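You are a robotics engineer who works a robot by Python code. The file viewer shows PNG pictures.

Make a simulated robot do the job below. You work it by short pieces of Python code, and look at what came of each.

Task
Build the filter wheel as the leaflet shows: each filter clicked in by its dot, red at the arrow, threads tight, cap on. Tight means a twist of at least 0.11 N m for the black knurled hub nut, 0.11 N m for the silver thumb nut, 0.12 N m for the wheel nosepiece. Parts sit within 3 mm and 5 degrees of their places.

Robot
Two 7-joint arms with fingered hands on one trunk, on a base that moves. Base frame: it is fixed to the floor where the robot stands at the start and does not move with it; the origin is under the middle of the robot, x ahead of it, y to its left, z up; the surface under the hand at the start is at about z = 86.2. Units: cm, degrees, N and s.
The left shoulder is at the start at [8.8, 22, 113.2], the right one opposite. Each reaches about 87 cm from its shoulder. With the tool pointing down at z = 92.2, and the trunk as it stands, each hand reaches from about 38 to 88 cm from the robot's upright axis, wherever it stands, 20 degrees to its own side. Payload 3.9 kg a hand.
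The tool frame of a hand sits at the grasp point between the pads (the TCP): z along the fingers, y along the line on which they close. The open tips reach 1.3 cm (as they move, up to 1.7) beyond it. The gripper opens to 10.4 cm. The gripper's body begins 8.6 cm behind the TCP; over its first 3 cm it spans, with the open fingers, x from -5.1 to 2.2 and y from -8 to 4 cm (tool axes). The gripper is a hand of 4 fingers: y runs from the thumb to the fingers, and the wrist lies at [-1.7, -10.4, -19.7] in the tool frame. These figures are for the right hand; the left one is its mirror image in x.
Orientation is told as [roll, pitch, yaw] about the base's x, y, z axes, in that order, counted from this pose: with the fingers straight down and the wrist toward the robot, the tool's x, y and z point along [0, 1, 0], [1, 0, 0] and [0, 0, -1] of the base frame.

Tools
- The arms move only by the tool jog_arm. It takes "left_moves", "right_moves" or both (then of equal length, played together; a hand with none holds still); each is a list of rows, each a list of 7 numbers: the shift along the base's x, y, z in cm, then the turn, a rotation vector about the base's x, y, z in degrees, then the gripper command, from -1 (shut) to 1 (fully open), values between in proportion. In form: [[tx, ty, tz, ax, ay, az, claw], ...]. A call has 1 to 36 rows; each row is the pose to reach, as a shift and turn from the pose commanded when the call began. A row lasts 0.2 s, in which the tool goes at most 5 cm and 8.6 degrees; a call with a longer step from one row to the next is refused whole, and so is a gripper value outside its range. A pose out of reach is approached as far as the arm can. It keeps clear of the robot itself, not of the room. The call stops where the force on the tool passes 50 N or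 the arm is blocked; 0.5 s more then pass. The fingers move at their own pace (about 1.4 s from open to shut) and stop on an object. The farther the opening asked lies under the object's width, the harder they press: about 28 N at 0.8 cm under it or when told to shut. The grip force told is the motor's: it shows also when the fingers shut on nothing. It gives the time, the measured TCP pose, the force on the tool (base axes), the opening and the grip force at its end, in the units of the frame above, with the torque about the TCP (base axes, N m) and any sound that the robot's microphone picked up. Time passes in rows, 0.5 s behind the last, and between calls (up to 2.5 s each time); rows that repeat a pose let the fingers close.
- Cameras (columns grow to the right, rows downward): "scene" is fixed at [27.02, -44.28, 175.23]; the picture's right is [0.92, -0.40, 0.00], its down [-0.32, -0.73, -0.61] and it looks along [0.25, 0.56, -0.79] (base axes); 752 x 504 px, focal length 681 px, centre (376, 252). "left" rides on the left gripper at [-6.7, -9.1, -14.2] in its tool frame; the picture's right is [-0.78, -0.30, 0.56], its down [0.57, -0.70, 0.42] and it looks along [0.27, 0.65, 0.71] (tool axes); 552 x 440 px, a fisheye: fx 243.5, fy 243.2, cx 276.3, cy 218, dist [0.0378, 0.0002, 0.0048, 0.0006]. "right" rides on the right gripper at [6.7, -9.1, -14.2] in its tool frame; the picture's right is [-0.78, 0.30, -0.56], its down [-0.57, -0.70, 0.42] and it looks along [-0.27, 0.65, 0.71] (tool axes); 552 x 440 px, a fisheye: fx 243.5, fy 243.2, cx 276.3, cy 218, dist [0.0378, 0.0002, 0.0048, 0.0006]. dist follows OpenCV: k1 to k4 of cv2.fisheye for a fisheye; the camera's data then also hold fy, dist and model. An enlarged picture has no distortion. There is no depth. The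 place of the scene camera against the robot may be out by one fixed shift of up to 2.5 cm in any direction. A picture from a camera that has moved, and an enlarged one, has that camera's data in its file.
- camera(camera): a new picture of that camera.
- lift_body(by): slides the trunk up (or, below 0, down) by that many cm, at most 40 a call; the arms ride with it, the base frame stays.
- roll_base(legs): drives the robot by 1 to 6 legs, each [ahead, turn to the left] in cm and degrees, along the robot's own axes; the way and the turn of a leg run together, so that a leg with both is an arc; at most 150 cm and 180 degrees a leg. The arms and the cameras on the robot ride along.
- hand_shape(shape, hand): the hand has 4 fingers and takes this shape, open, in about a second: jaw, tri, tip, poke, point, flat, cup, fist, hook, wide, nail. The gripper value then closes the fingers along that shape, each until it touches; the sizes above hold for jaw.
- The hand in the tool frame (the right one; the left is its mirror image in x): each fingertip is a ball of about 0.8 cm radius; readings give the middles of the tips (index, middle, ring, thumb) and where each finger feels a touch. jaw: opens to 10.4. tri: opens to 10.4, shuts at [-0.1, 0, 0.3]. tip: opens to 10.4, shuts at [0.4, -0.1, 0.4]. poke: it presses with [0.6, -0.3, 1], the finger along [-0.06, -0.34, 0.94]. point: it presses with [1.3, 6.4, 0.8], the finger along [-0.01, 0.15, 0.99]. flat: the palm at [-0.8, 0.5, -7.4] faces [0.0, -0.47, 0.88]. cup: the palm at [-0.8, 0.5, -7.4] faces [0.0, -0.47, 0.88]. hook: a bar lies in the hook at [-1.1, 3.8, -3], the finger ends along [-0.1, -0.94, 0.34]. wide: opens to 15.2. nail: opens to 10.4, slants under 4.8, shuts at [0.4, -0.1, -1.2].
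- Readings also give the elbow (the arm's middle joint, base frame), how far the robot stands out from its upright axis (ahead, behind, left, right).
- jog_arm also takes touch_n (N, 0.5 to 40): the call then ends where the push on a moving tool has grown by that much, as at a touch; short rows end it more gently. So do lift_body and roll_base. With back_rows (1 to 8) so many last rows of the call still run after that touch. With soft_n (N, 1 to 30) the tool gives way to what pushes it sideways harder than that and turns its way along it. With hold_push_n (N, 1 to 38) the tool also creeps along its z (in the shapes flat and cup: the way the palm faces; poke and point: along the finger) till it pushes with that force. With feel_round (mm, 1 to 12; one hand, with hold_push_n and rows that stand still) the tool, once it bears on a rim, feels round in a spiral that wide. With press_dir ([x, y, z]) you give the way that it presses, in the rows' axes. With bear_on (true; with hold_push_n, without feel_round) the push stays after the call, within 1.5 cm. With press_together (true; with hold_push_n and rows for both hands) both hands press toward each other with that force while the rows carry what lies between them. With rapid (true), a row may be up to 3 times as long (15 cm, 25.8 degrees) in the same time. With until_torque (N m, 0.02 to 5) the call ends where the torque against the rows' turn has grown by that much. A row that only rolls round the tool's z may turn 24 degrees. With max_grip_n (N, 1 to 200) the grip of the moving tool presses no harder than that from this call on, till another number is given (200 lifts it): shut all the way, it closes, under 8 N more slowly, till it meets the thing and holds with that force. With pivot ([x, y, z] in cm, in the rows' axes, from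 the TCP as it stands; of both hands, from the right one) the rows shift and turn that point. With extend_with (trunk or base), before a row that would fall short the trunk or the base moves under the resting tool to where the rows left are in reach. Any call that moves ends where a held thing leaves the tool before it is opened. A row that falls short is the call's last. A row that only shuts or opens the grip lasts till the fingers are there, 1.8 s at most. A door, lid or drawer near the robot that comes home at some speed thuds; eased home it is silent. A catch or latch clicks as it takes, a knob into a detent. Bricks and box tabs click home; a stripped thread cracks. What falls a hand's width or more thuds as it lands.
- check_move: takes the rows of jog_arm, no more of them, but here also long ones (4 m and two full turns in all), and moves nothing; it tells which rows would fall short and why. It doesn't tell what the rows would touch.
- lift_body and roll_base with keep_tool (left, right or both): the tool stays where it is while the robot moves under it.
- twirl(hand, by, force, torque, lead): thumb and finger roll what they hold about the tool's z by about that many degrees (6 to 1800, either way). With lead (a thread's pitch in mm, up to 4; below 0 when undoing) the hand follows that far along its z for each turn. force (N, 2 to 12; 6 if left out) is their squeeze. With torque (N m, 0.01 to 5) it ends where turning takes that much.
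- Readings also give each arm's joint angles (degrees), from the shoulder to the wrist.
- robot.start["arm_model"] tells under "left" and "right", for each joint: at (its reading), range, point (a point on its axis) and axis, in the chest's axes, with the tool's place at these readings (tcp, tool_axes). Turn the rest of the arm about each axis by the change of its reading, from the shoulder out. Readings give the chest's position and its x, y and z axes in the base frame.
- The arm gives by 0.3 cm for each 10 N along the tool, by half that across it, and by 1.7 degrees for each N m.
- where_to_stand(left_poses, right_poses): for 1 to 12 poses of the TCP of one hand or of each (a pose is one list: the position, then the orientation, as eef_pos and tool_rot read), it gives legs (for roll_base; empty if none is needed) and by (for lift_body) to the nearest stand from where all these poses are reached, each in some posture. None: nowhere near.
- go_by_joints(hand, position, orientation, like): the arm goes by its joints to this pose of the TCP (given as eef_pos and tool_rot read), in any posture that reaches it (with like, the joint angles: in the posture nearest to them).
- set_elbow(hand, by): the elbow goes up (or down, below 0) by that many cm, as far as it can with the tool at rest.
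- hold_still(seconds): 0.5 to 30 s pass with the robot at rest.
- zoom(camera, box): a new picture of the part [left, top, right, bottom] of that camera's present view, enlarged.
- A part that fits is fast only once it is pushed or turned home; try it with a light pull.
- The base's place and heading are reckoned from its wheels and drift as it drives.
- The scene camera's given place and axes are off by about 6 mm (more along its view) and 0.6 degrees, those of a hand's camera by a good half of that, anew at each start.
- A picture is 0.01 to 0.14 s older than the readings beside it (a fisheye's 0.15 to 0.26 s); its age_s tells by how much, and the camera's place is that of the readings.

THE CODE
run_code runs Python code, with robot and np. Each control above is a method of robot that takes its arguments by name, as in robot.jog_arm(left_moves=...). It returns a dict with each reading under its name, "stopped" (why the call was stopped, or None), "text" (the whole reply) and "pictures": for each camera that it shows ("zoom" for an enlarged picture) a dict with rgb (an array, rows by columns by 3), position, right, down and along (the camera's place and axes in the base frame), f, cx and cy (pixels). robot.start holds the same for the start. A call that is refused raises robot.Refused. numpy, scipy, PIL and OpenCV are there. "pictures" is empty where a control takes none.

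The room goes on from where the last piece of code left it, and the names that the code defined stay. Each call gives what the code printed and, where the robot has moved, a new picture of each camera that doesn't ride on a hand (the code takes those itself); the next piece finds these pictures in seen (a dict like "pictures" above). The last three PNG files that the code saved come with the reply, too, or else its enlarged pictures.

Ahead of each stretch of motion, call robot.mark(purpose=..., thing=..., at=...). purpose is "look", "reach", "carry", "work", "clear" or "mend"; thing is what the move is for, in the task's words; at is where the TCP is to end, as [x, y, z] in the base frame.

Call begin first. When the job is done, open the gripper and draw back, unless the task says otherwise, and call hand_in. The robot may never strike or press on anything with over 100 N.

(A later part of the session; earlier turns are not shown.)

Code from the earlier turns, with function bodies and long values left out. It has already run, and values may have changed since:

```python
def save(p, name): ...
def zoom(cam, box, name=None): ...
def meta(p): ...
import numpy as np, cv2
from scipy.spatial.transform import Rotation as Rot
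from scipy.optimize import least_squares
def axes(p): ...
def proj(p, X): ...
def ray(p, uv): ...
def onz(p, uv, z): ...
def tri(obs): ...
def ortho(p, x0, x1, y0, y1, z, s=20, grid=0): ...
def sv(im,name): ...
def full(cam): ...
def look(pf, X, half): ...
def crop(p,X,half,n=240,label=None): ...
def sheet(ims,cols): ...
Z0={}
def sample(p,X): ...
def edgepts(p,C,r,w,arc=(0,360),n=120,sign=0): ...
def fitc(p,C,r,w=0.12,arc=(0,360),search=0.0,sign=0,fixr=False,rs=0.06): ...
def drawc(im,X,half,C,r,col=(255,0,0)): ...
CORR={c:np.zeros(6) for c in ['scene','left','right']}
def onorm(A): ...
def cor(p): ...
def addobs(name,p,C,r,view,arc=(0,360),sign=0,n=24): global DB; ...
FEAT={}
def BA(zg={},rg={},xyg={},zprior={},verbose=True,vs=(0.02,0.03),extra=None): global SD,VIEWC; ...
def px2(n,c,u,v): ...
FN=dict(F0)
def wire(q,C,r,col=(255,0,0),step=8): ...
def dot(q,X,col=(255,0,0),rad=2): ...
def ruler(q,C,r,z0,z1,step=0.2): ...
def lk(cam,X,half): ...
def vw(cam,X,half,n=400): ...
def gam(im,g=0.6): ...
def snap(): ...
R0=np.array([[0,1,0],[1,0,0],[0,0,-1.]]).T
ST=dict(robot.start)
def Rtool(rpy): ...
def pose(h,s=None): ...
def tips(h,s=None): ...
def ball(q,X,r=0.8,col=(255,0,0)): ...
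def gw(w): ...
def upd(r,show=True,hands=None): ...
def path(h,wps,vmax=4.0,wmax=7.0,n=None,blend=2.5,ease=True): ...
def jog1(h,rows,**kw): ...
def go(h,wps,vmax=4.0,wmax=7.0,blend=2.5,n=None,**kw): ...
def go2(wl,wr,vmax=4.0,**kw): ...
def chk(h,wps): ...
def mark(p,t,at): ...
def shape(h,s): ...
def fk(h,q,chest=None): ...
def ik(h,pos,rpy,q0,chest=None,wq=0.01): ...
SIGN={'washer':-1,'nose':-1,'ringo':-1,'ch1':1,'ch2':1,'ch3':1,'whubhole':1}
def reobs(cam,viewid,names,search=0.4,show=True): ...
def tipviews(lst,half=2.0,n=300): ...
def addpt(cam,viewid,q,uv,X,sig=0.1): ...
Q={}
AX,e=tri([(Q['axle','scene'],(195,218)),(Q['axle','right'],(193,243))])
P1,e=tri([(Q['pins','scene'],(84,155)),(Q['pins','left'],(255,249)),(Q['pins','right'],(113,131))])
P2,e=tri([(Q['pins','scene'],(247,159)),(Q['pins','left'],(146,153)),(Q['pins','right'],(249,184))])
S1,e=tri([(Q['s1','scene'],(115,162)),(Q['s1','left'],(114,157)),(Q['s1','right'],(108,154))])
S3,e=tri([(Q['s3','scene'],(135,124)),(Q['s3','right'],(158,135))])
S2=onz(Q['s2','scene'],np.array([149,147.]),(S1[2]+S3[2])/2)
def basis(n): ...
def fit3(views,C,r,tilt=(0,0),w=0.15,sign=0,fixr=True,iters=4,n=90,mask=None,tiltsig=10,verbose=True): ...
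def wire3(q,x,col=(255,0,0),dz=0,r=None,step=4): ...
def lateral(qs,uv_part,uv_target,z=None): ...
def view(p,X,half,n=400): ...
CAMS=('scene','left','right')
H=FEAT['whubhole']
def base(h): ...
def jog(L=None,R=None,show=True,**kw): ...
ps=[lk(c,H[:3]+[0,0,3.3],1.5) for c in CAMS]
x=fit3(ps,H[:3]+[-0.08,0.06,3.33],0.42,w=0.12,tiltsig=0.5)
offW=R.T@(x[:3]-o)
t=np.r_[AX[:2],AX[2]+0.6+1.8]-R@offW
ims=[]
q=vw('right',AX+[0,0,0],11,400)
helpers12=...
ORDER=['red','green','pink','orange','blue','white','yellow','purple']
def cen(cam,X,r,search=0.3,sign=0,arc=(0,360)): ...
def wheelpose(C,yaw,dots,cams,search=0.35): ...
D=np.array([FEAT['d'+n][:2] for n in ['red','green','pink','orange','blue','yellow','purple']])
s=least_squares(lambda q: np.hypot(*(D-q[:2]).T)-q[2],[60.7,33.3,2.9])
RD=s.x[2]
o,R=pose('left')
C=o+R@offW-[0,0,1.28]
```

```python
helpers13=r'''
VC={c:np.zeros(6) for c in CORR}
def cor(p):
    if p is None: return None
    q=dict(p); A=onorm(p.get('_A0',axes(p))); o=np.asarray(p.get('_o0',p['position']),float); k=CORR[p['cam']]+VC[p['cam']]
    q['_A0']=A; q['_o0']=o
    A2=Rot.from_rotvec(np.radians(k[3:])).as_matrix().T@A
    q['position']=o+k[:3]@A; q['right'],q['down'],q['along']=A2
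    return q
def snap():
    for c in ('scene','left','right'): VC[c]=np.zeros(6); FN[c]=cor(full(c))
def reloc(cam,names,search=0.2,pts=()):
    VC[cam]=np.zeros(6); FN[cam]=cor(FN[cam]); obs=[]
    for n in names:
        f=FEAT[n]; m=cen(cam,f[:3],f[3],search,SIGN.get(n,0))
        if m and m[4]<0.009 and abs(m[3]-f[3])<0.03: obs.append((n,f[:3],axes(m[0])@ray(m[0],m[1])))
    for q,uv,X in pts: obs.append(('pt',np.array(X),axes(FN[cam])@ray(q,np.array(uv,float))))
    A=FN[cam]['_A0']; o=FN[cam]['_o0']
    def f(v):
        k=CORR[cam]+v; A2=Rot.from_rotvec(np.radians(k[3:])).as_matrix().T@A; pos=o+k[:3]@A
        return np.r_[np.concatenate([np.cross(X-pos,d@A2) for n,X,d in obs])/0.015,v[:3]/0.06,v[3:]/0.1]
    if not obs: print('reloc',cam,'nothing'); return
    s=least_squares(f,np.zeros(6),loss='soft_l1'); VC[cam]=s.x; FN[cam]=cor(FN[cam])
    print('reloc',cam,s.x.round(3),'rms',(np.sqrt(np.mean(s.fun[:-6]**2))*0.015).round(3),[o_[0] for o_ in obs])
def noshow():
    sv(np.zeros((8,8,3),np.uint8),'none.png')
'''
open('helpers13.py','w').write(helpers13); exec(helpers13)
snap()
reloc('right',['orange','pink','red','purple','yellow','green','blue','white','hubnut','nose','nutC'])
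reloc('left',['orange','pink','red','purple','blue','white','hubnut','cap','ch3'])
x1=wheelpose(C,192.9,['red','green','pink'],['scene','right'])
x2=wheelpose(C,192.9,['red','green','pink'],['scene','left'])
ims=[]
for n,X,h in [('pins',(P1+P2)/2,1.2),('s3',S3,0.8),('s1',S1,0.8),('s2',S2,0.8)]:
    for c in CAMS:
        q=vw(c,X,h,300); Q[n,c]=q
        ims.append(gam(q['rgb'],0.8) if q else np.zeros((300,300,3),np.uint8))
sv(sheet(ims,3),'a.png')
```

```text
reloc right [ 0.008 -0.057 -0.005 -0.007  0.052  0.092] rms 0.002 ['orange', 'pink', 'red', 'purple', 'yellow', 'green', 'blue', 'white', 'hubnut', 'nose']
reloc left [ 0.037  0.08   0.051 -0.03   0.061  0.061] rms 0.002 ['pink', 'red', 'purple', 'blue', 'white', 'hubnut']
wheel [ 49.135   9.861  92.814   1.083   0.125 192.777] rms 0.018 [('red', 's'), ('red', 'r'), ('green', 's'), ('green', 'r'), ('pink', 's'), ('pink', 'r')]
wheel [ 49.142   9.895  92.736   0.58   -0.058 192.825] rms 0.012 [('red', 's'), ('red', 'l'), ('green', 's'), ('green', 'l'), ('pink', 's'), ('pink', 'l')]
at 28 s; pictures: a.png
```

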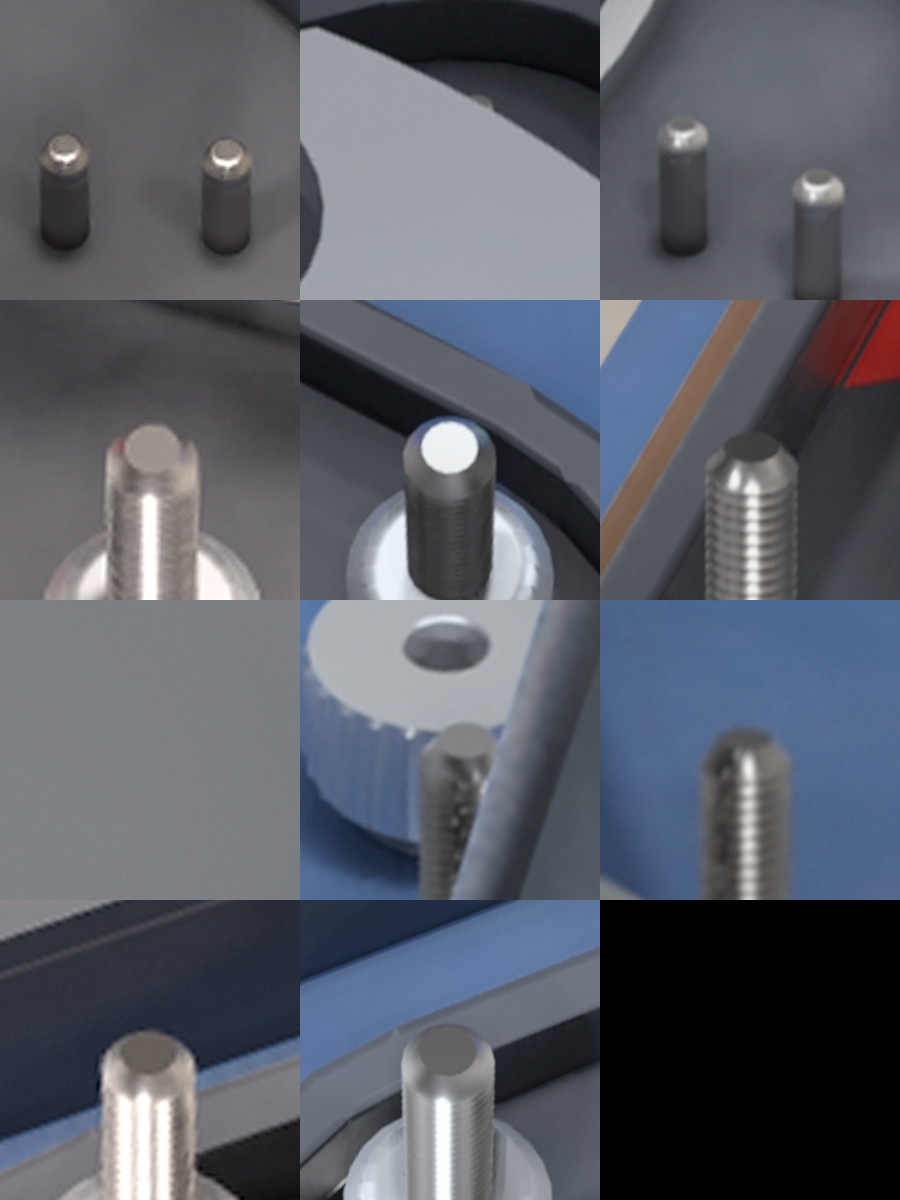

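```python
S3,e=tri([(Q['s3','scene'],(152.5,149)),(Q['s3','left'],(149.5,147)),(Q['s3','right'],(150,145))]); print('S3',S3.round(3),np.round(e,3))
S1,e=tri([(Q['s1','left'],(167,141)),(Q['s1','right'],(145,141))]); print('S1',S1.round(3),np.round(e,3))
S2,e=tri([(Q['s2','scene'],(148.5,153)),(Q['s2','left'],(148,150))]); print('S2',S2.round(3),np.round(e,3))
P1,e=tri([(Q['pins','scene'],(64,144)),(Q['pins','right'],(82,124))]); print('P1',P1.round(3),np.round(e,3))
P2,e=tri([(Q['pins','scene'],(227,149)),(Q['pins','right'],(217.5,177))]); print('P2',P2.round(3),np.round(e,3))
print((S1+S3)/2, np.linalg.norm(S1-S2),np.linalg.norm(S3-S2), np.degrees(np.arctan2(*(S1-S2)[1::-1])), np.degrees(np.arctan2(*(S3-S2)[1::-1])))
qa=Q['axle','scene']
for z in (91.4,91.5,91.6): print(onz(qa,np.array([195,218.]),z).round(3))
```

```text
S3 [43.242  0.868 92.031] [0.009 0.005 0.006]
S1 [55.332 18.677 92.022] [0.011 0.011]
S2 [40.409 15.934 91.859] [0.001 0.001]
P1 [56.747  4.72  89.231] [0.007 0.007]
P2 [57.823  3.98  89.242] [0.007 0.007]
[49.28681307  9.77221351 92.02657459] 15.173848921730052 15.331796910563247 10.413446433009549 -79.35258018566311
[49.332  9.856 91.4  ]
[49.305  9.789 91.5  ]
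[49.277  9.722 91.6  ]
at 28 s; pictures: none, as the robot has not moved
```

```python
AX=np.array([49.29,9.78,91.5]); o,R=pose('left')
d=[0.15,-0.065]; rv=[-0.7,0,-2.2]
mark('carry','wheel',o+[d[0],d[1],-3.95])
jog(L=[[d[0],d[1],z,*rv,-1] for z in (-0.2,-0.45,-0.7,-0.95,-1.2,-1.6,-2.1,-2.6,-3.1,-3.5,-3.8,-4.0,-4.2)],touch_n=4)
snap()
ims=[]
for c in CAMS:
    q=vw(c,AX+[0,0,-1.5],4,400); q['rgb']=gam(q['rgb'],0.8); ims.append(q['rgb'])
q=vw('right',AX+[0,0,-2],11,400); ims.append(gam(q['rgb'],0.8))
sv(sheet(ims,2),'a.png')
```

```text
t=31.7 stopped: stopped in row 13 (left hand): the force on the tool changed by as much as was asked; the commanded pose now lies on the row's line, as far along as the tool got ["left joints allow a turn about the tool's z of: [230.0, -100.0]", "stopped in row 13 (left hand): the force on the tool changed by as much as was asked; the commanded pose now lies on the row's line, as far along as the tool got"]
  left [49.62, 9.71, 90.48] [-0.5, -0.6, -22.1] F [0.3, -0.6, -1.7] T [-0.03, -0.04, 0.01] w 1.51 gf 17.3
     left_fingertips: [[-0.85, 1.57, 0.45], [1.18, 1.23, 0.4], [2.98, -0.43, -6.5], [-0.04, -2.13, 0.36]]
     left_touch: [[-0.55, 1.16, 0.39], [0.78, 0.79, 0.47], -, [0.02, -1.6, 0.33]]
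     left_joint angles: [31.5, 55.7, -39.3, 136.5, 39.4, -80.2, 48.4]
at 32 s; pictures: scene, a.png
```

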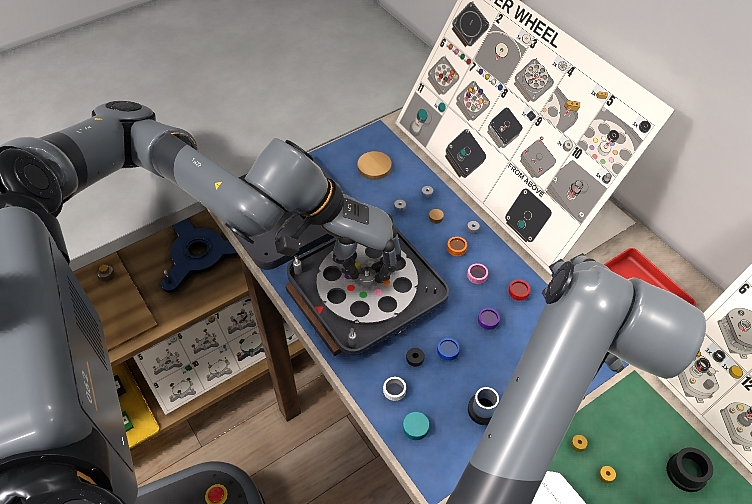

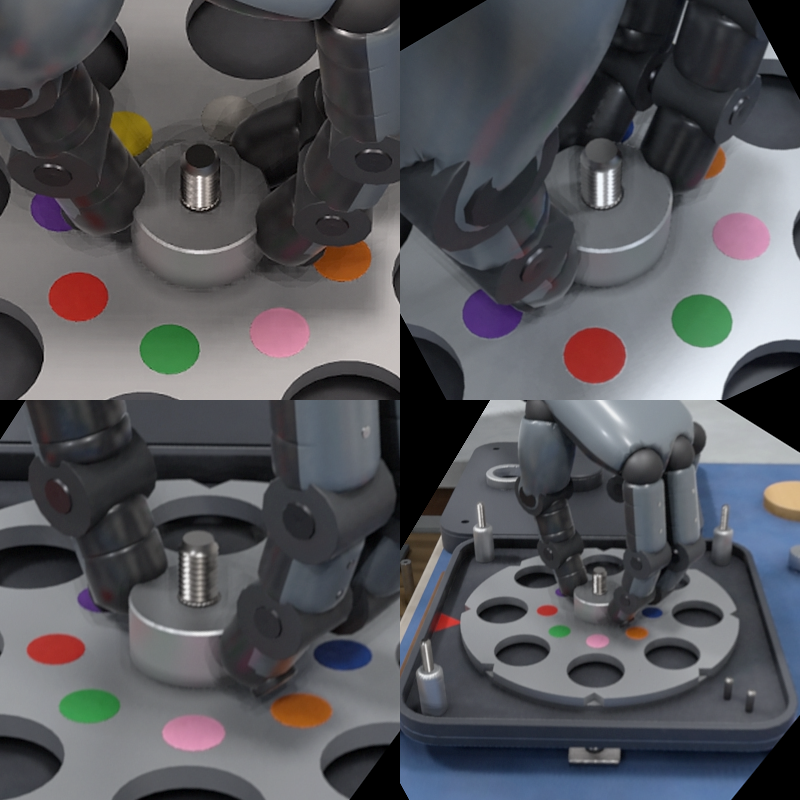

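```python
reloc('right',['orange','pink','red','purple','yellow','green','blue','white','hubnut','nose'])
x1=wheelpose([AX[0],AX[1],88.9],190.6,['red','green','pink'],['scene','right'])
noshow()
```

```text
reloc right [ 0.015 -0.04   0.026 -0.004  0.055  0.092] rms 0.002 ['orange', 'pink', 'red', 'purple', 'yellow', 'green', 'blue', 'white', 'hubnut', 'nose']
wheel [ 49.294   9.782  88.908   0.325  -0.233 190.367] rms 0.003 [('red', 's'), ('red', 'r'), ('green', 's'), ('green', 'r'), ('pink', 's'), ('pink', 'r')]
at 32 s; pictures: none.png
```

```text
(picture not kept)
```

```python
o,R=pose('left'); park=[44,35,100]
mark('clear','wheel',park)
jog(L=[[0,0,0,0,0,0,gw(4.2)]],show=False)
go('left',[(o+[0,0,4.5],[0,0,-22]),([47,20,99],[0,0,-35],gw(5)),(park,[0,0,-50],gw(6.2))],blend=2)
mark('reach','brass detent block',[73,-14.2,87.5])
shape('right','tip')
snap()
reloc('right',['orange','pink','red','purple','yellow','green','blue','white','hubnut','nose'])
x1=wheelpose([AX[0],AX[1],88.9],190.6,['red','green','pink','orange'],['scene','right'])
sv(sheet([FN['left']['rgb'],FN['right']['rgb']],2),'a.png')
q=vw('right',[73.2,-14.2,86.8],3,500); Q['b','right']=q
p=lk('right',[73.2,-14.2,87],3.2)
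sv(sheet([q['rgb'],ortho(p,70.2,76.2,-17.2,-11.2,87.3,83,1)],2),'b.png')
```

```text
t=35.6 stopped: None ["left joints allow a turn about the tool's z of: [170.0, -180.0]"]
  left [43.91, 35.05, 99.94] [-0.2, 0.1, -50.0] F [-0.5, 0.4, 0.3] T [0.03, 0.04, 0.01] w 6.22 gf 0.0
     left_fingertips: [[-0.99, 3.9, 0.44], [1.03, 3.9, 0.35], [2.99, -0.76, -5.31], [-0.03, -3.92, 0.28]]
     left_joint angles: [-2.0, 65.1, 29.3, 126.6, 97.4, -91.1, -18.4]
     off command [-0.07  0.05 -0.07]
t=36.5 stopped: None []
  right [67.94, -15.01, 100.89] [-22.2, -0.1, 92.2] F [0.0, 0.9, -0.5] T [0.02, -0.01, 0.01] w 9.81 gf 0.1
     right_fingertips: [[1.18, 5.79, 0.3], [-1.04, -0.26, -4.37], [-3.05, -0.72, -4.81], [-0.05, -6.01, 0.1]]
     right_joint angles: [56.5, 41.8, -21.3, 85.9, 82.4, -84.7, -59.9]
reloc right [ 0.02  -0.072 -0.003 -0.003  0.053  0.092] rms 0.002 ['orange', 'pink', 'red', 'purple', 'yellow', 'green', 'blue', 'white', 'hubnut', 'nose']
wheel [ 49.293   9.751  88.911  -0.081  -0.041 190.246] rms 0.001 [('red', 's'), ('red', 'r'), ('green', 's'), ('green', 'r'), ('pink', 's'), ('pink', 'r'), ('orange', 's'), ('orange', 'r')]
at 37 s; pictures: scene, a.png, b.png
```

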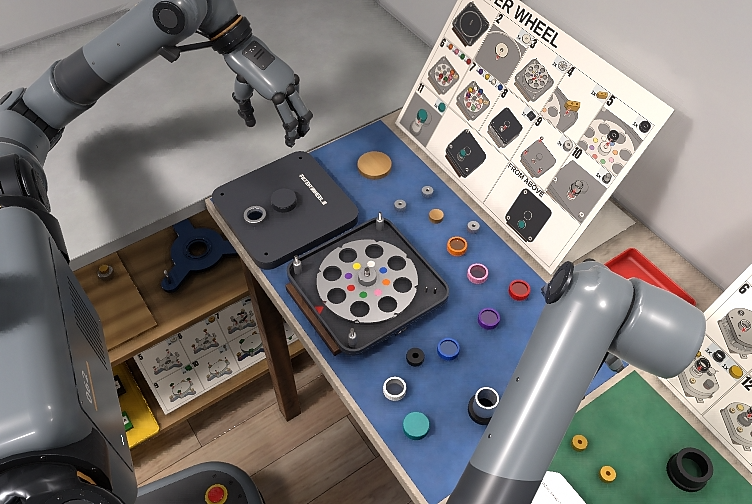

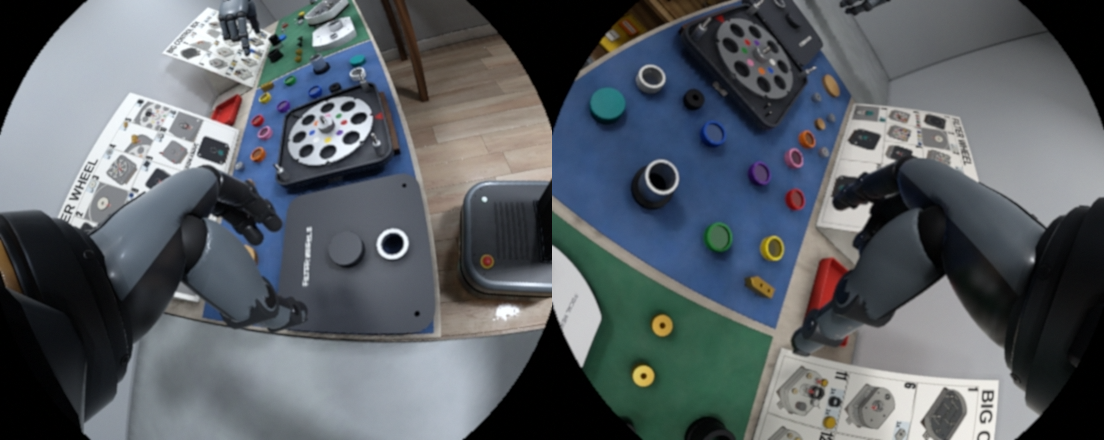

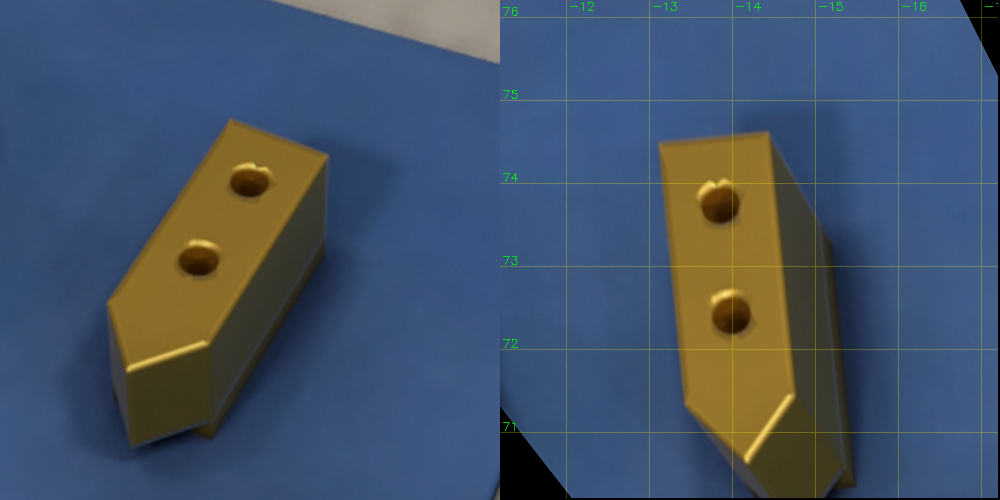

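```python
def cor0(p,v):
    keep=VC[p['cam']].copy(); VC[p['cam']]=VIEWC.get((p['cam'],v),np.zeros(6)); q=cor(p); VC[p['cam']]=keep; return q
Xb=np.array([72.8,-14.2,87.4])
vs=[view(cor0(Z0['brass',c],0),Xb,2.8,400) for c in CAMS]+[vw('right',Xb,2.8,400)]
sv(sheet([gam(q['rgb'],0.8) for q in vs],2),'a.png')
```

```text
at 37 s; pictures: a.png
```

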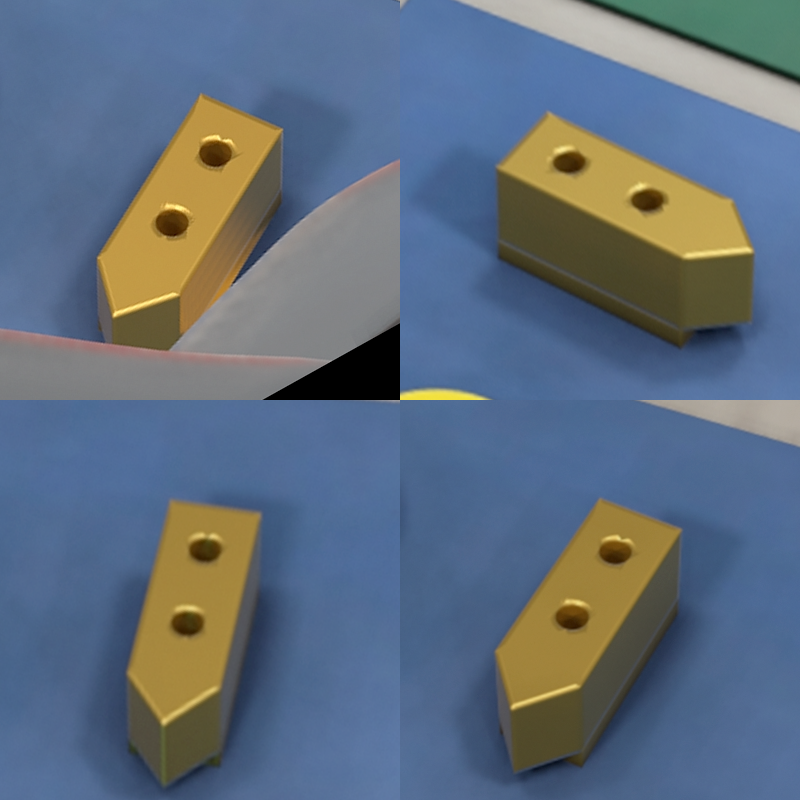

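```python
BR={}
for n,uv in {'ho':[(215.5,152),(169,160.5),(205.5,147.5),(216,150)],'hi':[(171,221),(247,198.5),(187.5,221.5),(172.5,215)],
             'cl':[(201,94),(98,168),(171,99),(201,98)],'cr':[(283,129),(148,112),(262,113),(281,129)],'tip':[(114,316),(353,251),(163,324),(111,309)]}.items():
    BR[n],e=tri(list(zip(vs,uv))); print(n,BR[n].round(3),np.round(e,3))
u=BR['ho']-BR['hi']; print(np.linalg.norm(u),np.degrees(np.arctan2(u[1],u[0])), np.linalg.norm(BR['cl']-BR['cr']))
v=(BR['cl']+BR['cr'])/2-BR['tip']; print(np.linalg.norm(v),np.degrees(np.arctan2(v[1],v[0])))
# bottom of the back-left edge in the left view
for z in (85.7,85.8,85.9,86.0,86.1): print(z,proj(vs[1],np.r_[BR['cl'][:2],z]).round(1))
```

```text
ho [ 73.306 -14.131  87.932] [0.007 0.007 0.009 0.008]
hi [ 72.007 -14.253  87.929] [0.01  0.004 0.002 0.011]
cl [ 74.015 -13.417  87.91 ] [0.003 0.023 0.014 0.017]
cr [ 74.154 -14.696  87.903] [0.004 0.009 0.013 0.012]
tip [ 70.286 -14.43   87.89 ] [0.01  0.003 0.005 0.006]
1.304933772433706 5.395776209324441 1.2862774328755782
3.8170394924595805 5.6264006629095515
85.7 [ 99.5 272.8]
85.8 [ 99.4 268.1]
85.9 [ 99.3 263.4]
86.0 [ 99.2 258.7]
86.1 [ 99.1 254. ]
at 37 s; pictures: none, as the robot has not moved
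```

```python
BC=(BR['ho']+BR['hi'])/2; G=np.r_[BC[:2],BC[2]-0.6]
rpy=[-22,0,95.5+10]; R=Rtool(rpy); t=G-R@np.array([0.4,-0.1,0.4])+[0,0,3.0]
q,e=ik('right',t-[0,0,3],rpy,np.array(ST['right_joint angles'])); print(q.round(0),e)
mark('reach','brass detent block',t-[0,0,3])
go('right',[(t+[-0.5,0,2.5],rpy,gw(3.2)),(t,rpy,gw(2.7))],vmax=3)
print(tips('right').round(2))
```

```text
[ 62.  30. -28.  54.  85. -81. -92.] 0.00803697152904835
t=38.2 stopped: None ["right joints allow a turn about the tool's z of: [230.0, -20.0]"]
  right [72.94, -14.01, 90.8] [-22.2, -0.1, 105.4] F [-0.2, -0.9, 0.5] T [0.01, 0.03, -0.01] w 2.9 gf 1.6
     right_fingertips: [[0.8, 1.91, 0.38], [-1.12, -0.35, -4.63], [-2.98, -0.75, -5.35], [-0.06, -2.36, 0.28]]
     right_joint angles: [63.2, 30.9, -26.2, 55.7, 85.0, -83.5, -89.7]
     off command [ 0.09  0.04 -0.07]
[[ 71.86 -12.33  90.15]
 [ 72.35 -14.54  95.51]
 [ 73.85 -14.55  96.88]
 [ 73.72 -16.24  90.56]]
at 38 s; pictures: scene
```

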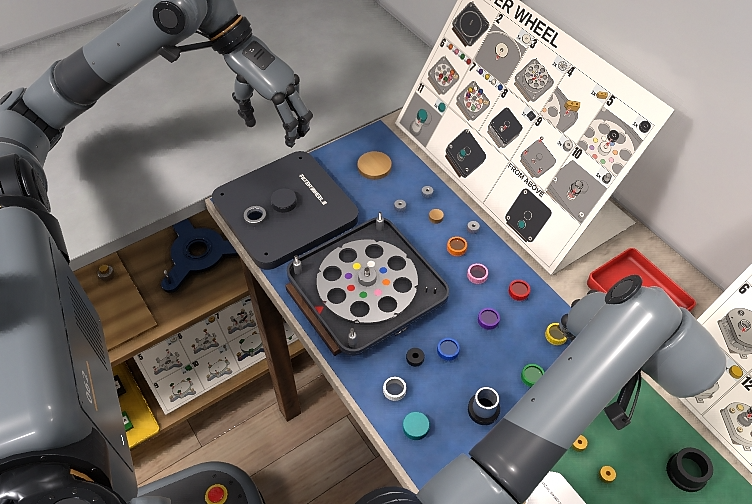

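```python
def orient(phi,tilt=0,skew=0):
    M=Rot.from_euler('z',phi,degrees=True)*Rot.from_euler('x',tilt,degrees=True)*Rot.from_euler('z',-skew,degrees=True)
    return M.as_euler('xyz',degrees=True)
rpy=orient(95.5,-20,16); R=Rtool(rpy); t=G-R@np.array([0.37,-0.13,0.35]); print(rpy,t)
q,e=ik('right',t,rpy,np.array(ST['right_joint angles'])); print(q.round(0),e)
mark('reach','brass detent block',t)
go('right',[(t+[0,0,2.0],rpy,gw(2.6)),(t,rpy,gw(2.5))],vmax=2,wmax=8,blend=0.5)
print(tips('right').round(2))
snap(); ims=[]
for c in CAMS:
    q=vw(c,G,3,400); q['rgb']=gam(q['rgb'],0.8)
    for tt in tips('right')[[0,3]]: ball(q,tt,0.65)
    ims.append(q['rgb'])
sv(sheet(ims,3),'a.png')
```

```text
[-19.28344327  -5.40950837  80.41966566] [ 72.90154979 -14.14537534  87.79357549]
[ 51.  33. -25.  72.  74. -69. -61.] 0.004021898270128285
t=40.0 stopped: None ["right joints allow a turn about the tool's z of: [200.0, -40.0]"]
  right [72.85, -14.22, 87.85] [-19.0, -5.2, 80.5] F [-0.5, 0.1, 0.4] T [-0.02, 0.01, -0.01] w 2.54 gf 0.1
     right_fingertips: [[0.95, 1.89, 0.33], [-1.12, -0.35, -4.63], [-2.98, -0.75, -5.35], [-0.02, -2.19, 0.31]]
     right_joint angles: [51.1, 33.0, -25.3, 72.0, 74.3, -69.0, -61.0]
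     off command [ 0.04 -0.04 -0.02]
[[ 72.39 -12.18  87.4 ]
 [ 72.28 -14.91  92.54]
 [ 73.7  -15.67  93.79]
 [ 72.61 -16.37  87.37]]
at 40 s; pictures: scene, a.png
```

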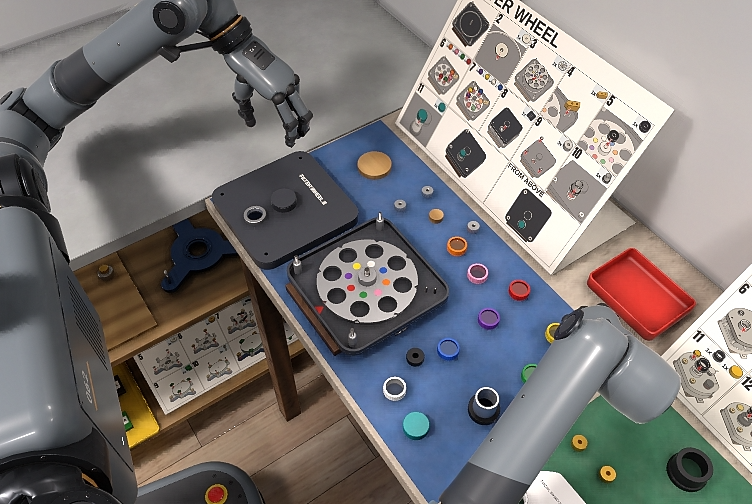

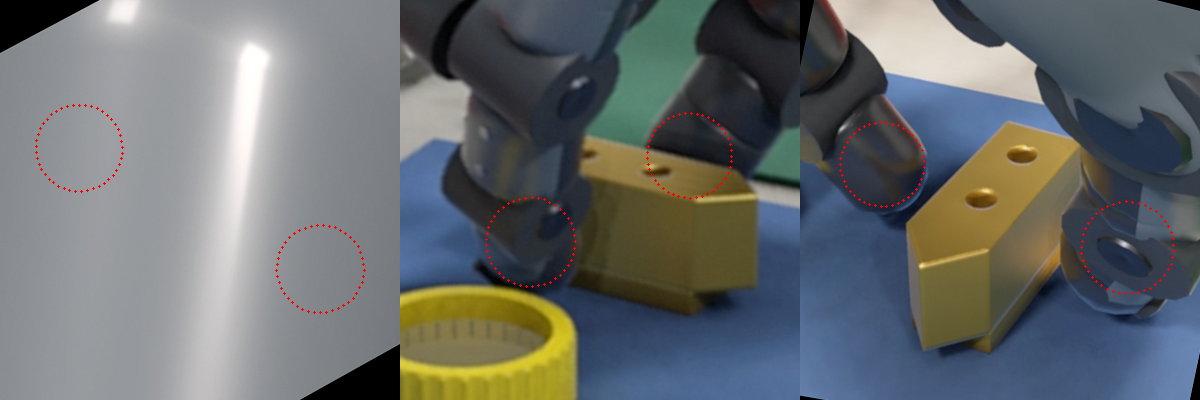

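```python
jog(R=[[0,0,0,0,0,0,-1]]*3,max_grip_n=15)
mark('carry','brass detent block',[57.3,4.3,92])
jog(R=[[0,0,z,0,0,0,-1] for z in (0.3,1.0,2.2,3.2)])
print(tips('right').round(2))
snap(); ims=[]
for c in CAMS[1:]:
    q=vw(c,G+[0,0,3.2],3,500); Q['b',c]=q; ims.append(gam(q['rgb'],0.8))
sv(sheet(ims,3),'a.png')
```

```text
t=41.8 stopped: None ["right joints allow a turn about the tool's z of: [200.0, -40.0]"]
  right [72.86, -14.21, 87.82] [-19.0, -5.2, 80.5] F [0.2, 0.4, -0.3] T [0.0, 0.0, 0.0] w 0.65 gf 15.1
     right_mean force: [-0.12, -0.14, -0.13]
     right_fingertips: [[0.73, 0.7, 0.42], [-1.14, -0.3, -5.31], [-3.0, -0.7, -6.02], [-0.31, -1.38, 0.26]]
     right_touch: [[0.53, 0.3, 0.35], -, -, [-0.03, -0.89, 0.23]]
     right_joint angles: [51.1, 33.0, -25.3, 72.0, 74.3, -69.0, -61.1]
     off command [ 0.05 -0.03 -0.05]
t=43.2 stopped: None ["right joints allow a turn about the tool's z of: [200.0, -40.0]"]
  right [72.85, -14.18, 91.12] [-19.0, -5.2, 80.5] F [-0.2, 0.5, -0.2] T [0.02, -0.02, 0.03] w 0.61 gf 15.4
     right_fingertips: [[0.71, 0.8, 0.52], [-1.11, -0.1, -5.76], [-3.0, -0.51, -6.37], [-0.15, -1.42, 0.12]]
     right_touch: [[0.57, 0.27, 0.47], -, -, [0.11, -0.89, 0.12]]
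     right_joint angles: [53.1, 34.2, -24.3, 73.5, 74.9, -71.7, -58.8]
     off command [0.04 0.   0.05]
[[ 72.5  -13.25  90.47]
 [ 71.93 -14.66  96.89]
 [ 73.41 -15.43  98.04]
 [ 72.8  -15.6   90.93]]
at 43 s; pictures: scene, a.png
```

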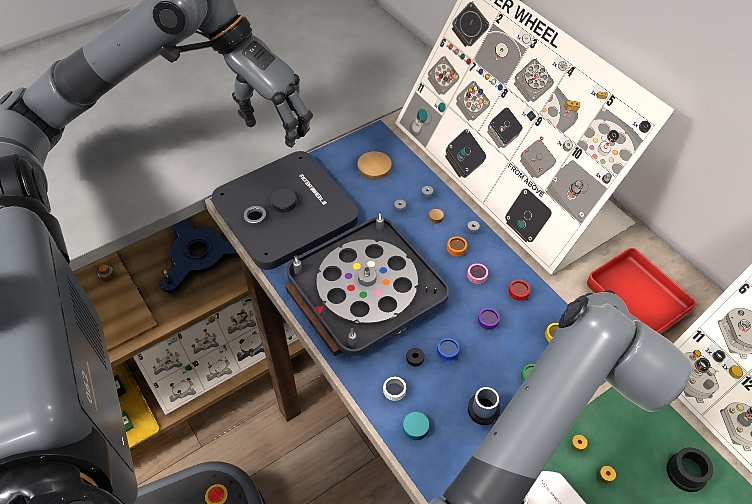

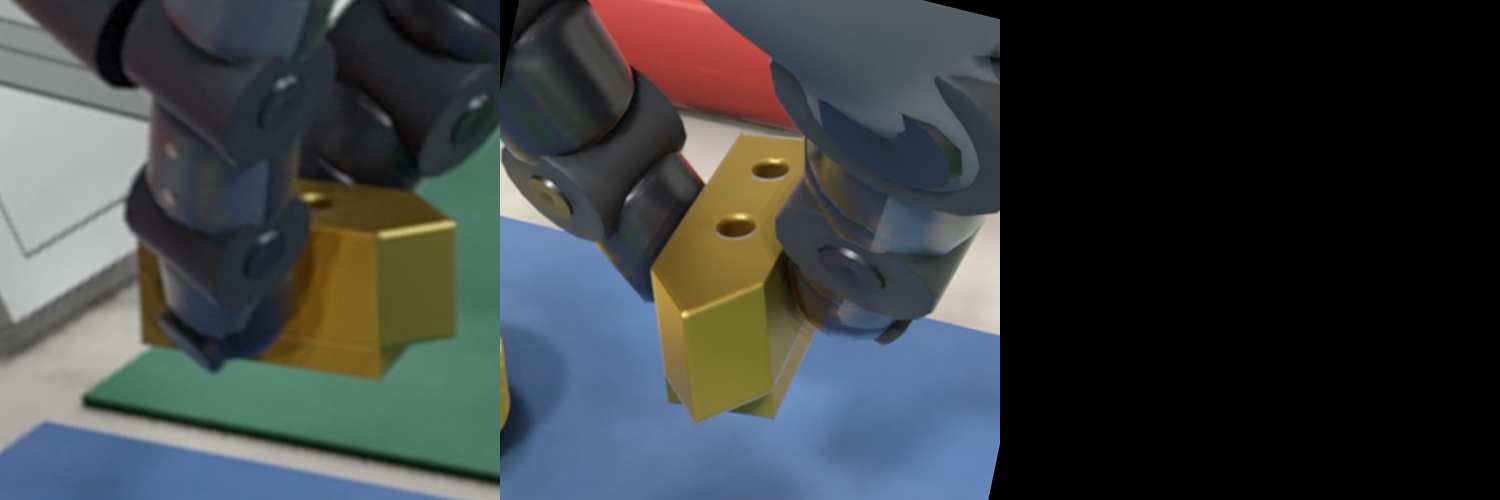

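```python
Rb0=Rot.from_euler('z',5.5,degrees=True).as_matrix()
def bl(X): return Rb0.T@(X-np.r_[BC[:2],87.91])
print('shoulder L',bl(onz(vs[3],np.array([97,251.]),87.9)).round(2),'R',bl(onz(vs[3],np.array([181,285.]),87.9)).round(2))
for n in BR: print(n,bl(BR[n]).round(2))
X,e=tri([(vs[1],(352,322)),(vs[2],(164,386)),(vs[3],(115,372))]); print('tip bottom',bl(X).round(2),e)
X,e=tri([(vs[2],(220,367)),(vs[3],(182,366))]); print('foot R',bl(X).round(2),e)
BM={'ho':(0.652,0,0.02),'hi':(-0.652,0,0.02),'cl':(1.43,0.645,0),'cr':(1.43,-0.645,0),'tip':(-2.38,0,0),'sl':(-1.66,0.645,0),'sr':(-1.66,-0.645,0),
    'tipb':(-2.38,0,-1.6),'fl':(-1.66,0.645,-1.9),'fr':(-1.66,-0.645,-1.9),'bl':(1.43,0.645,-1.9),'br':(1.43,-0.645,-1.9)}
def pnp(model,obs,x0):
    def f(x):
        R=Rot.from_euler('xyz',x[3:],degrees=True).as_matrix()
        return np.concatenate([np.cross(x[:3]+R@np.array(model[n])-q['position'],ray(q,np.array(uv,float))) for n,q,uv in obs])
    s=least_squares(f,x0,loss='soft_l1',f_scale=0.03); print('pose',s.x.round(2),'res',np.linalg.norm(s.fun.reshape(-1,3),axis=1).round(2)); return s.x
ql,qr=Q['b','left'],Q['b','right']
xb=pnp(BM,[('ho',qr,(270,167)),('hi',qr,(236,224)),('cl',qr,(241,134)),('tip',qr,(184,317)),('sl',qr,(151,270)),('sr',qr,(263,283)),('tipb',qr,(196,423)),('fl',qr,(168,403)),('fr',qr,(274,418)),
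  ('hi',ql,(314,200)),('tip',ql,(456,223)),('sl',ql,(378,234)),('tipb',ql,(456,336)),('fl',ql,(380,379)),('bl',ql,(143,343))],np.r_[BC[:2],91.2,0,0,5.5])
noshow()
```

```text
shoulder L [-1.64  0.62 -0.01] R [-1.63 -0.65 -0.01]
ho [ 0.65 -0.    0.02]
hi [-0.65  0.    0.02]
cl [1.43 0.64 0.  ]
cr [ 1.44 -0.64 -0.01]
tip [-2.38 -0.01 -0.02]
tip bottom [-2.4  -0.01 -1.48] [0.010893780909089837, 0.004427515692320354, 0.009627627977177217]
foot R [-1.63 -0.65 -1.91] [0.010747124718265978, 0.01074712471826602]
pose [ 72.55 -14.29  91.33  -4.6    0.63  15.1 ] res [0.05 0.05 0.05 0.02 0.03 0.04 0.15 0.07 0.08 0.1  0.17 0.13 0.06 0.11 0.09]
at 43 s; pictures: none.png
```

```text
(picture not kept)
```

```python
BM.update(tipb=(-2.39,0,-1.48),sl=(-1.635,0.635,0),sr=(-1.635,-0.645,0),fl=(-1.635,0.645,-1.91),fr=(-1.635,-0.645,-1.91))
xb=pnp(BM,[('ho',qr,(270,167)),('hi',qr,(236,224)),('cl',qr,(241,134)),('tip',qr,(184,317)),('sl',qr,(151,270)),('sr',qr,(263,283)),('tipb',qr,(196,423)),('fl',qr,(168,403)),('fr',qr,(274,418))],xb)
def held(h,x):
    o,R=pose(h); return R.T@(x[:3]-o), R.T@Rot.from_euler('xyz',x[3:],degrees=True).as_matrix()
def toolfor(rel,pos,rpy):
    R=Rot.from_euler('xyz',rpy,degrees=True).as_matrix()@rel[1].T
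    return np.array(pos)-R@rel[0], Rot.from_matrix(R@R0.T).as_euler('xyz',degrees=True)
relB=held('right',xb); PM=(P1+P2)/2
t,rpy=toolfor(relB,np.r_[PM[:2],PM[2]+0.55+1.91],[0,0,-34.5]); print(t,rpy)
q,e=ik('right',t,rpy,np.array(ST['right_joint angles'])); print(q.round(0),e)
o,R=pose('right')
mark('carry','brass detent block',t-[0,0,1.7])
go('right',[(o+[-1.5,1.5,1.8],),(t+[0.5,-0.8,1.8],rpy),(t,rpy)],vmax=3.2,blend=1.5)
snap(); ims=[]
reloc('right',['orange','pink','nutA','nutB','nutC','red','purple']); reloc('left',['orange','pink','red','purple','nutB','nutC','ch3','ch1','ch2'])
for c in CAMS:
    q=vw(c,PM+[0,0,0.8],3,500); Q['b',c]=q; ims.append(gam(q['rgb'],0.8))
sv(sheet(ims,3),'a.png')
```

```text
pose [ 72.7  -14.21  91.27  -4.2   -0.34  14.81] res [0.01 0.02 0.02 0.02 0.02 0.   0.01 0.02 0.01]
[57.41540471  4.26473277 91.54805809] [-16.93503021  -8.88754281  30.94668709]
[ 38.  11. -44. 108.   2. -88.  24.] 0.007224213630997873
t=45.9 stopped: None ["right joints allow a turn about the tool's z of: [70.0, -220.0]"]
  right [57.48, 4.37, 91.6] [-17.3, -9.1, 31.2] F [-0.7, 0.0, -0.9] T [-0.02, 0.0, -0.04] w 0.64 gf 15.1
     right_fingertips: [[0.71, 0.8, 0.52], [-1.11, -0.1, -5.76], [-3.0, -0.51, -6.37], [0.03, -1.42, 0.21]]
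     right_touch: [[0.58, 0.41, 0.45], -, -, [0.26, -0.91, 0.21]]
     right_joint angles: [41.8, 17.6, -48.8, 109.4, 6.7, -87.0, 30.2]
     off command [0.1  0.11 0.11]
reloc right [ 0.091 -0.024  0.004  0.03   0.075 -0.028] rms 0.002 ['purple']
reloc left [-0.158  0.157  0.017 -0.04  -0.08   0.11 ] rms 0.002 ['orange', 'pink', 'ch3', 'ch2']
at 46 s; pictures: scene, a.png
```

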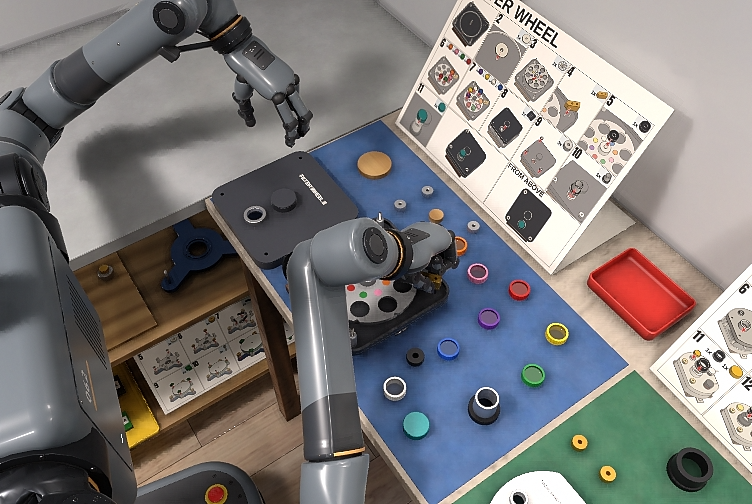

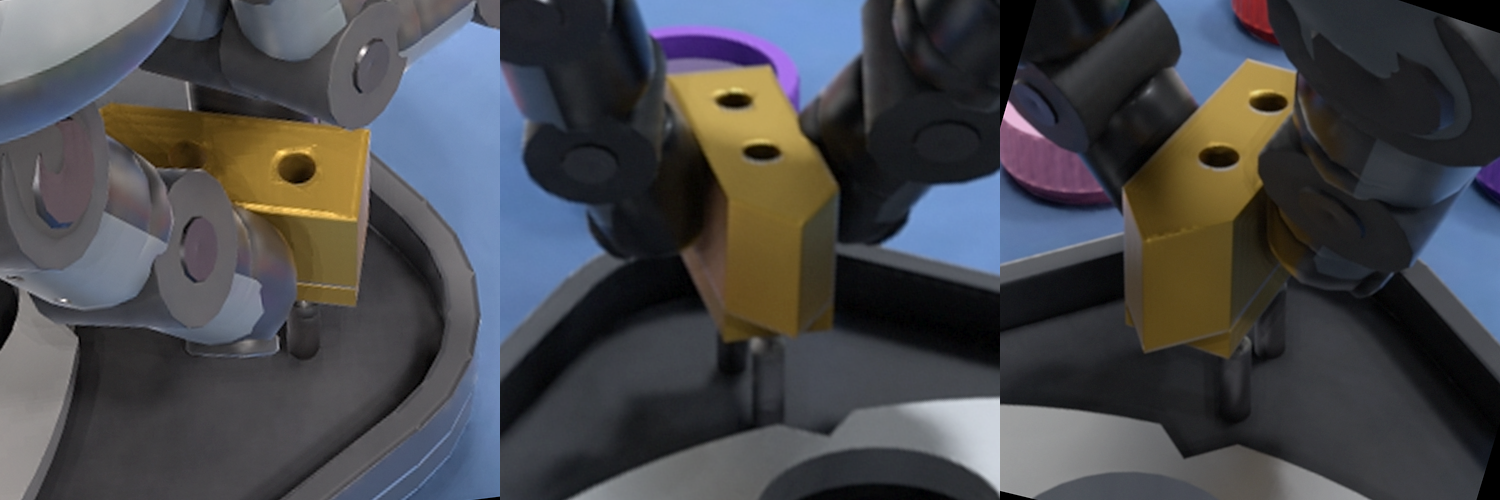

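```python
qs_,ql,qr=[Q['b',c] for c in CAMS]
os_=[('ho',qs_,(295,168)),('cl',qs_,(370,130)),('cr',qs_,(360,213)),('br',qs_,(356,304))]
ol=[(n,ql,uv) for n,uv in dict(ho=(235,98),hi=(262,151),cr=(271,67),tip=(302,222),sl=(228,200),sr=(337,189),tipb=(297,336),fl=(224,341),fr=(332,328)).items()]
or_=[(n,qr,uv) for n,uv in dict(ho=(268,101),hi=(219,156),cl=(250,60),tip=(142,239),sl=(124,190),sr=(232,220),tipb=(143,352),fr=(229,358),fl=(126,323)).items()]
x0=np.r_[PM[:2],91.7,0,0,-34.5]
xa=pnp(BM,os_+ol,x0); xc=pnp(BM,os_+or_,x0); xb=pnp(BM,os_+ol+or_,x0); print(PM)
ims=[]
for c in CAMS:
    q=vw(c,PM+[0,0,-0.2],1.6,400); q['rgb']=gam(q['rgb'],0.6)
    for P in (P1,P2):
        wire(q,P,0.09,(0,255,0),20); wire(q,P-[0,0,0.15],0.195,(0,255,0),15); wire(q,np.r_[P[:2],88.08],0.195,(0,255,0),15)
    Rb=Rot.from_euler('xyz',xb[3:],degrees=True).as_matrix()
    for n in BM: dot(q,xb[:3]+Rb@np.array(BM[n]),rad=1)
    ims.append(q['rgb'])
sv(sheet(ims,3),'a.png')
```

```text
pose [ 57.25   4.44  91.8    1.78   0.12 -39.11] res [0.05 0.02 0.07 0.02 0.01 0.01 0.03 0.03 0.03 0.03 0.01 0.01 0.02]
pose [ 57.24   4.43  91.78   2.06  -0.37 -39.16] res [0.03 0.01 0.09 0.03 0.01 0.01 0.05 0.02 0.03 0.   0.01 0.01 0.01]
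pose [ 57.25   4.43  91.78   1.82  -0.06 -39.2 ] res [0.04 0.01 0.08 0.03 0.01 0.01 0.02 0.04 0.03 0.02 0.02 0.01 0.03 0.01 0.02 0.04 0.01 0.04 0.02 0.02 0.01 0.01]
[57.28520744  4.34964192 89.23637067]
at 46 s; pictures: a.png
```

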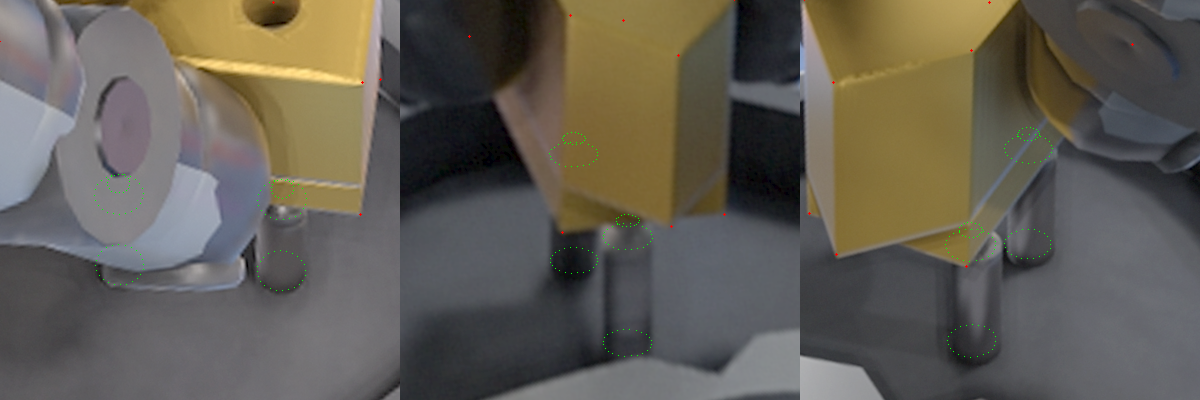

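```python
def rows_to(h,t,rpy,zs,g=-1):
    o,R=pose(h); rv=np.degrees(Rot.from_matrix(Rtool(rpy)@R.T).as_rotvec()); d=np.array(t)-o
    return [np.r_[d[0],d[1],d[2]+z,rv,g] for z in zs]
relB=held('right',xb)
t,rpy=toolfor(relB,np.r_[PM[:2],88.08+1.91],[0,0,-34.5]); print(t,rpy)
mark('carry','brass detent block',t)
jog(R=rows_to('right',t,rpy,[1.6,1.4,1.2,1.0,0.8,0.55,0.3,0.1,-0.05,-0.2]),touch_n=4)
snap(); ims=[]
for c in CAMS:
    q=vw(c,PM+[0,0,0],3,500); Q['b',c]=q; ims.append(gam(q['rgb'],0.8))
sv(sheet(ims,3),'a.png')
```

```text
[57.51981392  4.30044198 89.80261957] [-17.85936609  -7.36945681  35.98101801]
t=48.1 stopped: stopped in row 9 (right hand): the force on the tool changed by as much as was asked; the commanded pose now lies on the row's line, as far along as the tool got ["right joints allow a turn about the tool's z of: [80.0, -210.0]", "stopped in row 9 (right hand): the force on the tool changed by as much as was asked; the commanded pose now lies on the row's line, as far along as the tool got"]
  right [57.65, 4.18, 90.19] [-17.5, -7.2, 35.5] F [1.5, -0.6, 1.4] T [0.03, 0.01, 0.01] w 0.69 gf 15.3
     right_fingertips: [[0.71, 0.8, 0.52], [-1.11, -0.1, -5.76], [-3.0, -0.51, -6.37], [-0.05, -1.45, 0.23]]
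     right_touch: [[0.61, 0.34, 0.38], -, -, [0.13, -0.83, 0.17]]
     right_joint angles: [41.0, 18.8, -48.7, 109.1, 9.9, -84.3, 26.2]
at 48 s; pictures: scene, a.png
```

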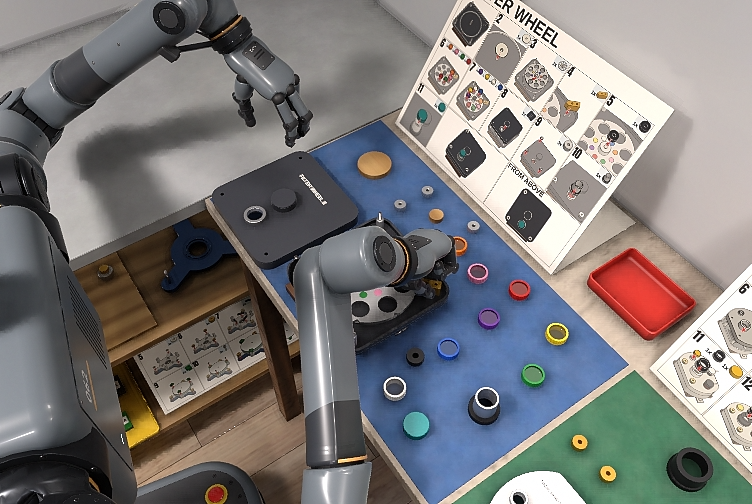

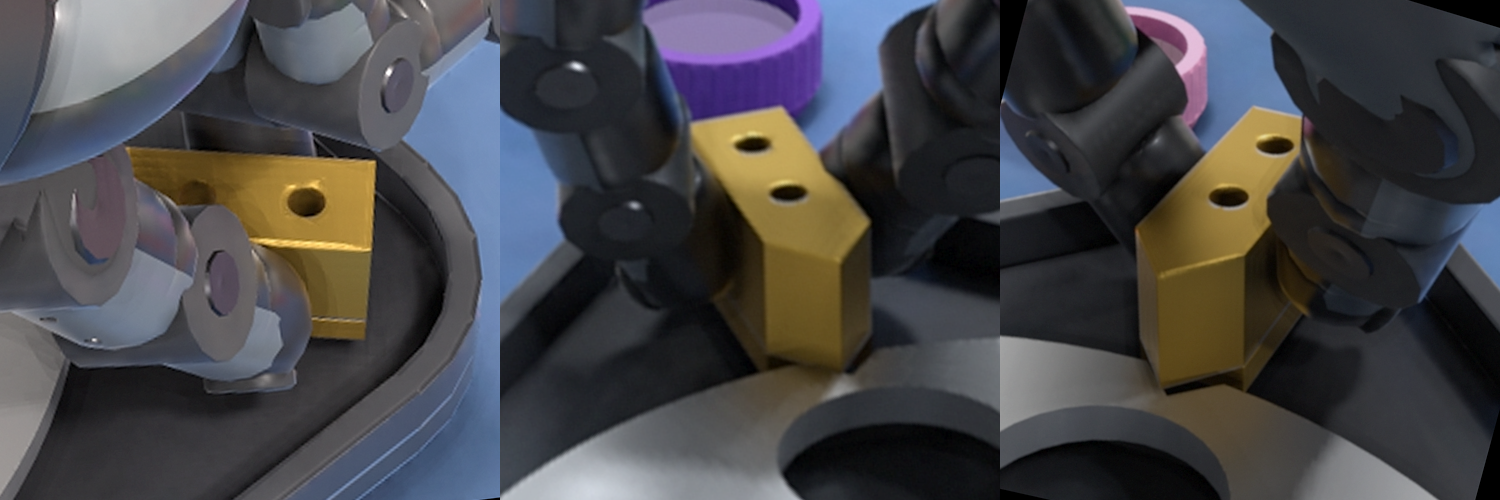

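```python
reloc('left',['orange','pink','red','purple','nutB','nutC','ch3','ch1','ch2'])
N=np.r_[AX[:2]+7.4*np.array([np.cos(np.radians(-34.5)),np.sin(np.radians(-34.5))]),88.9]
ims=[]
for c in CAMS:
    q=vw(c,N,1.3,400); ims.append(gam(q['rgb'],0.6))
sv(sheet(ims,3),'a.png')
qs_,ql,qr=[Q['b',c] for c in CAMS]
os_=[('ho',qs_,(306,201)),('cl',qs_,(376,161)),('cr',qs_,(372,249)),('br',qs_,(365,339))]
or_=[(n,qr,uv) for n,uv in dict(ho=(274,144),hi=(228,195),cl=(253,106),tip=(158,276),sl=(137,230),sr=(243,256),tipb=(162,389)).items()]
xb=pnp(BM,os_+or_,xb)
x1=wheelpose([AX[0],AX[1],88.9],190.6,['red','green','pink'],['scene','left'])
```

```text
reloc left [-0.15   0.198  0.014 -0.025 -0.095  0.122] rms 0.002 ['orange', 'pink', 'ch3', 'ch2']
pose [ 57.31   4.32  90.34  -0.73   1.74 -34.58] res [0.03 0.01 0.01 0.01 0.01 0.01 0.01 0.02 0.02 0.01 0.01]
wheel [ 49.293   9.762  88.913   0.288  -0.296 190.326] rms 0.001 [('red', 'l'), ('green', 's'), ('green', 'l'), ('pink', 's')]
at 48 s; pictures: a.png
```

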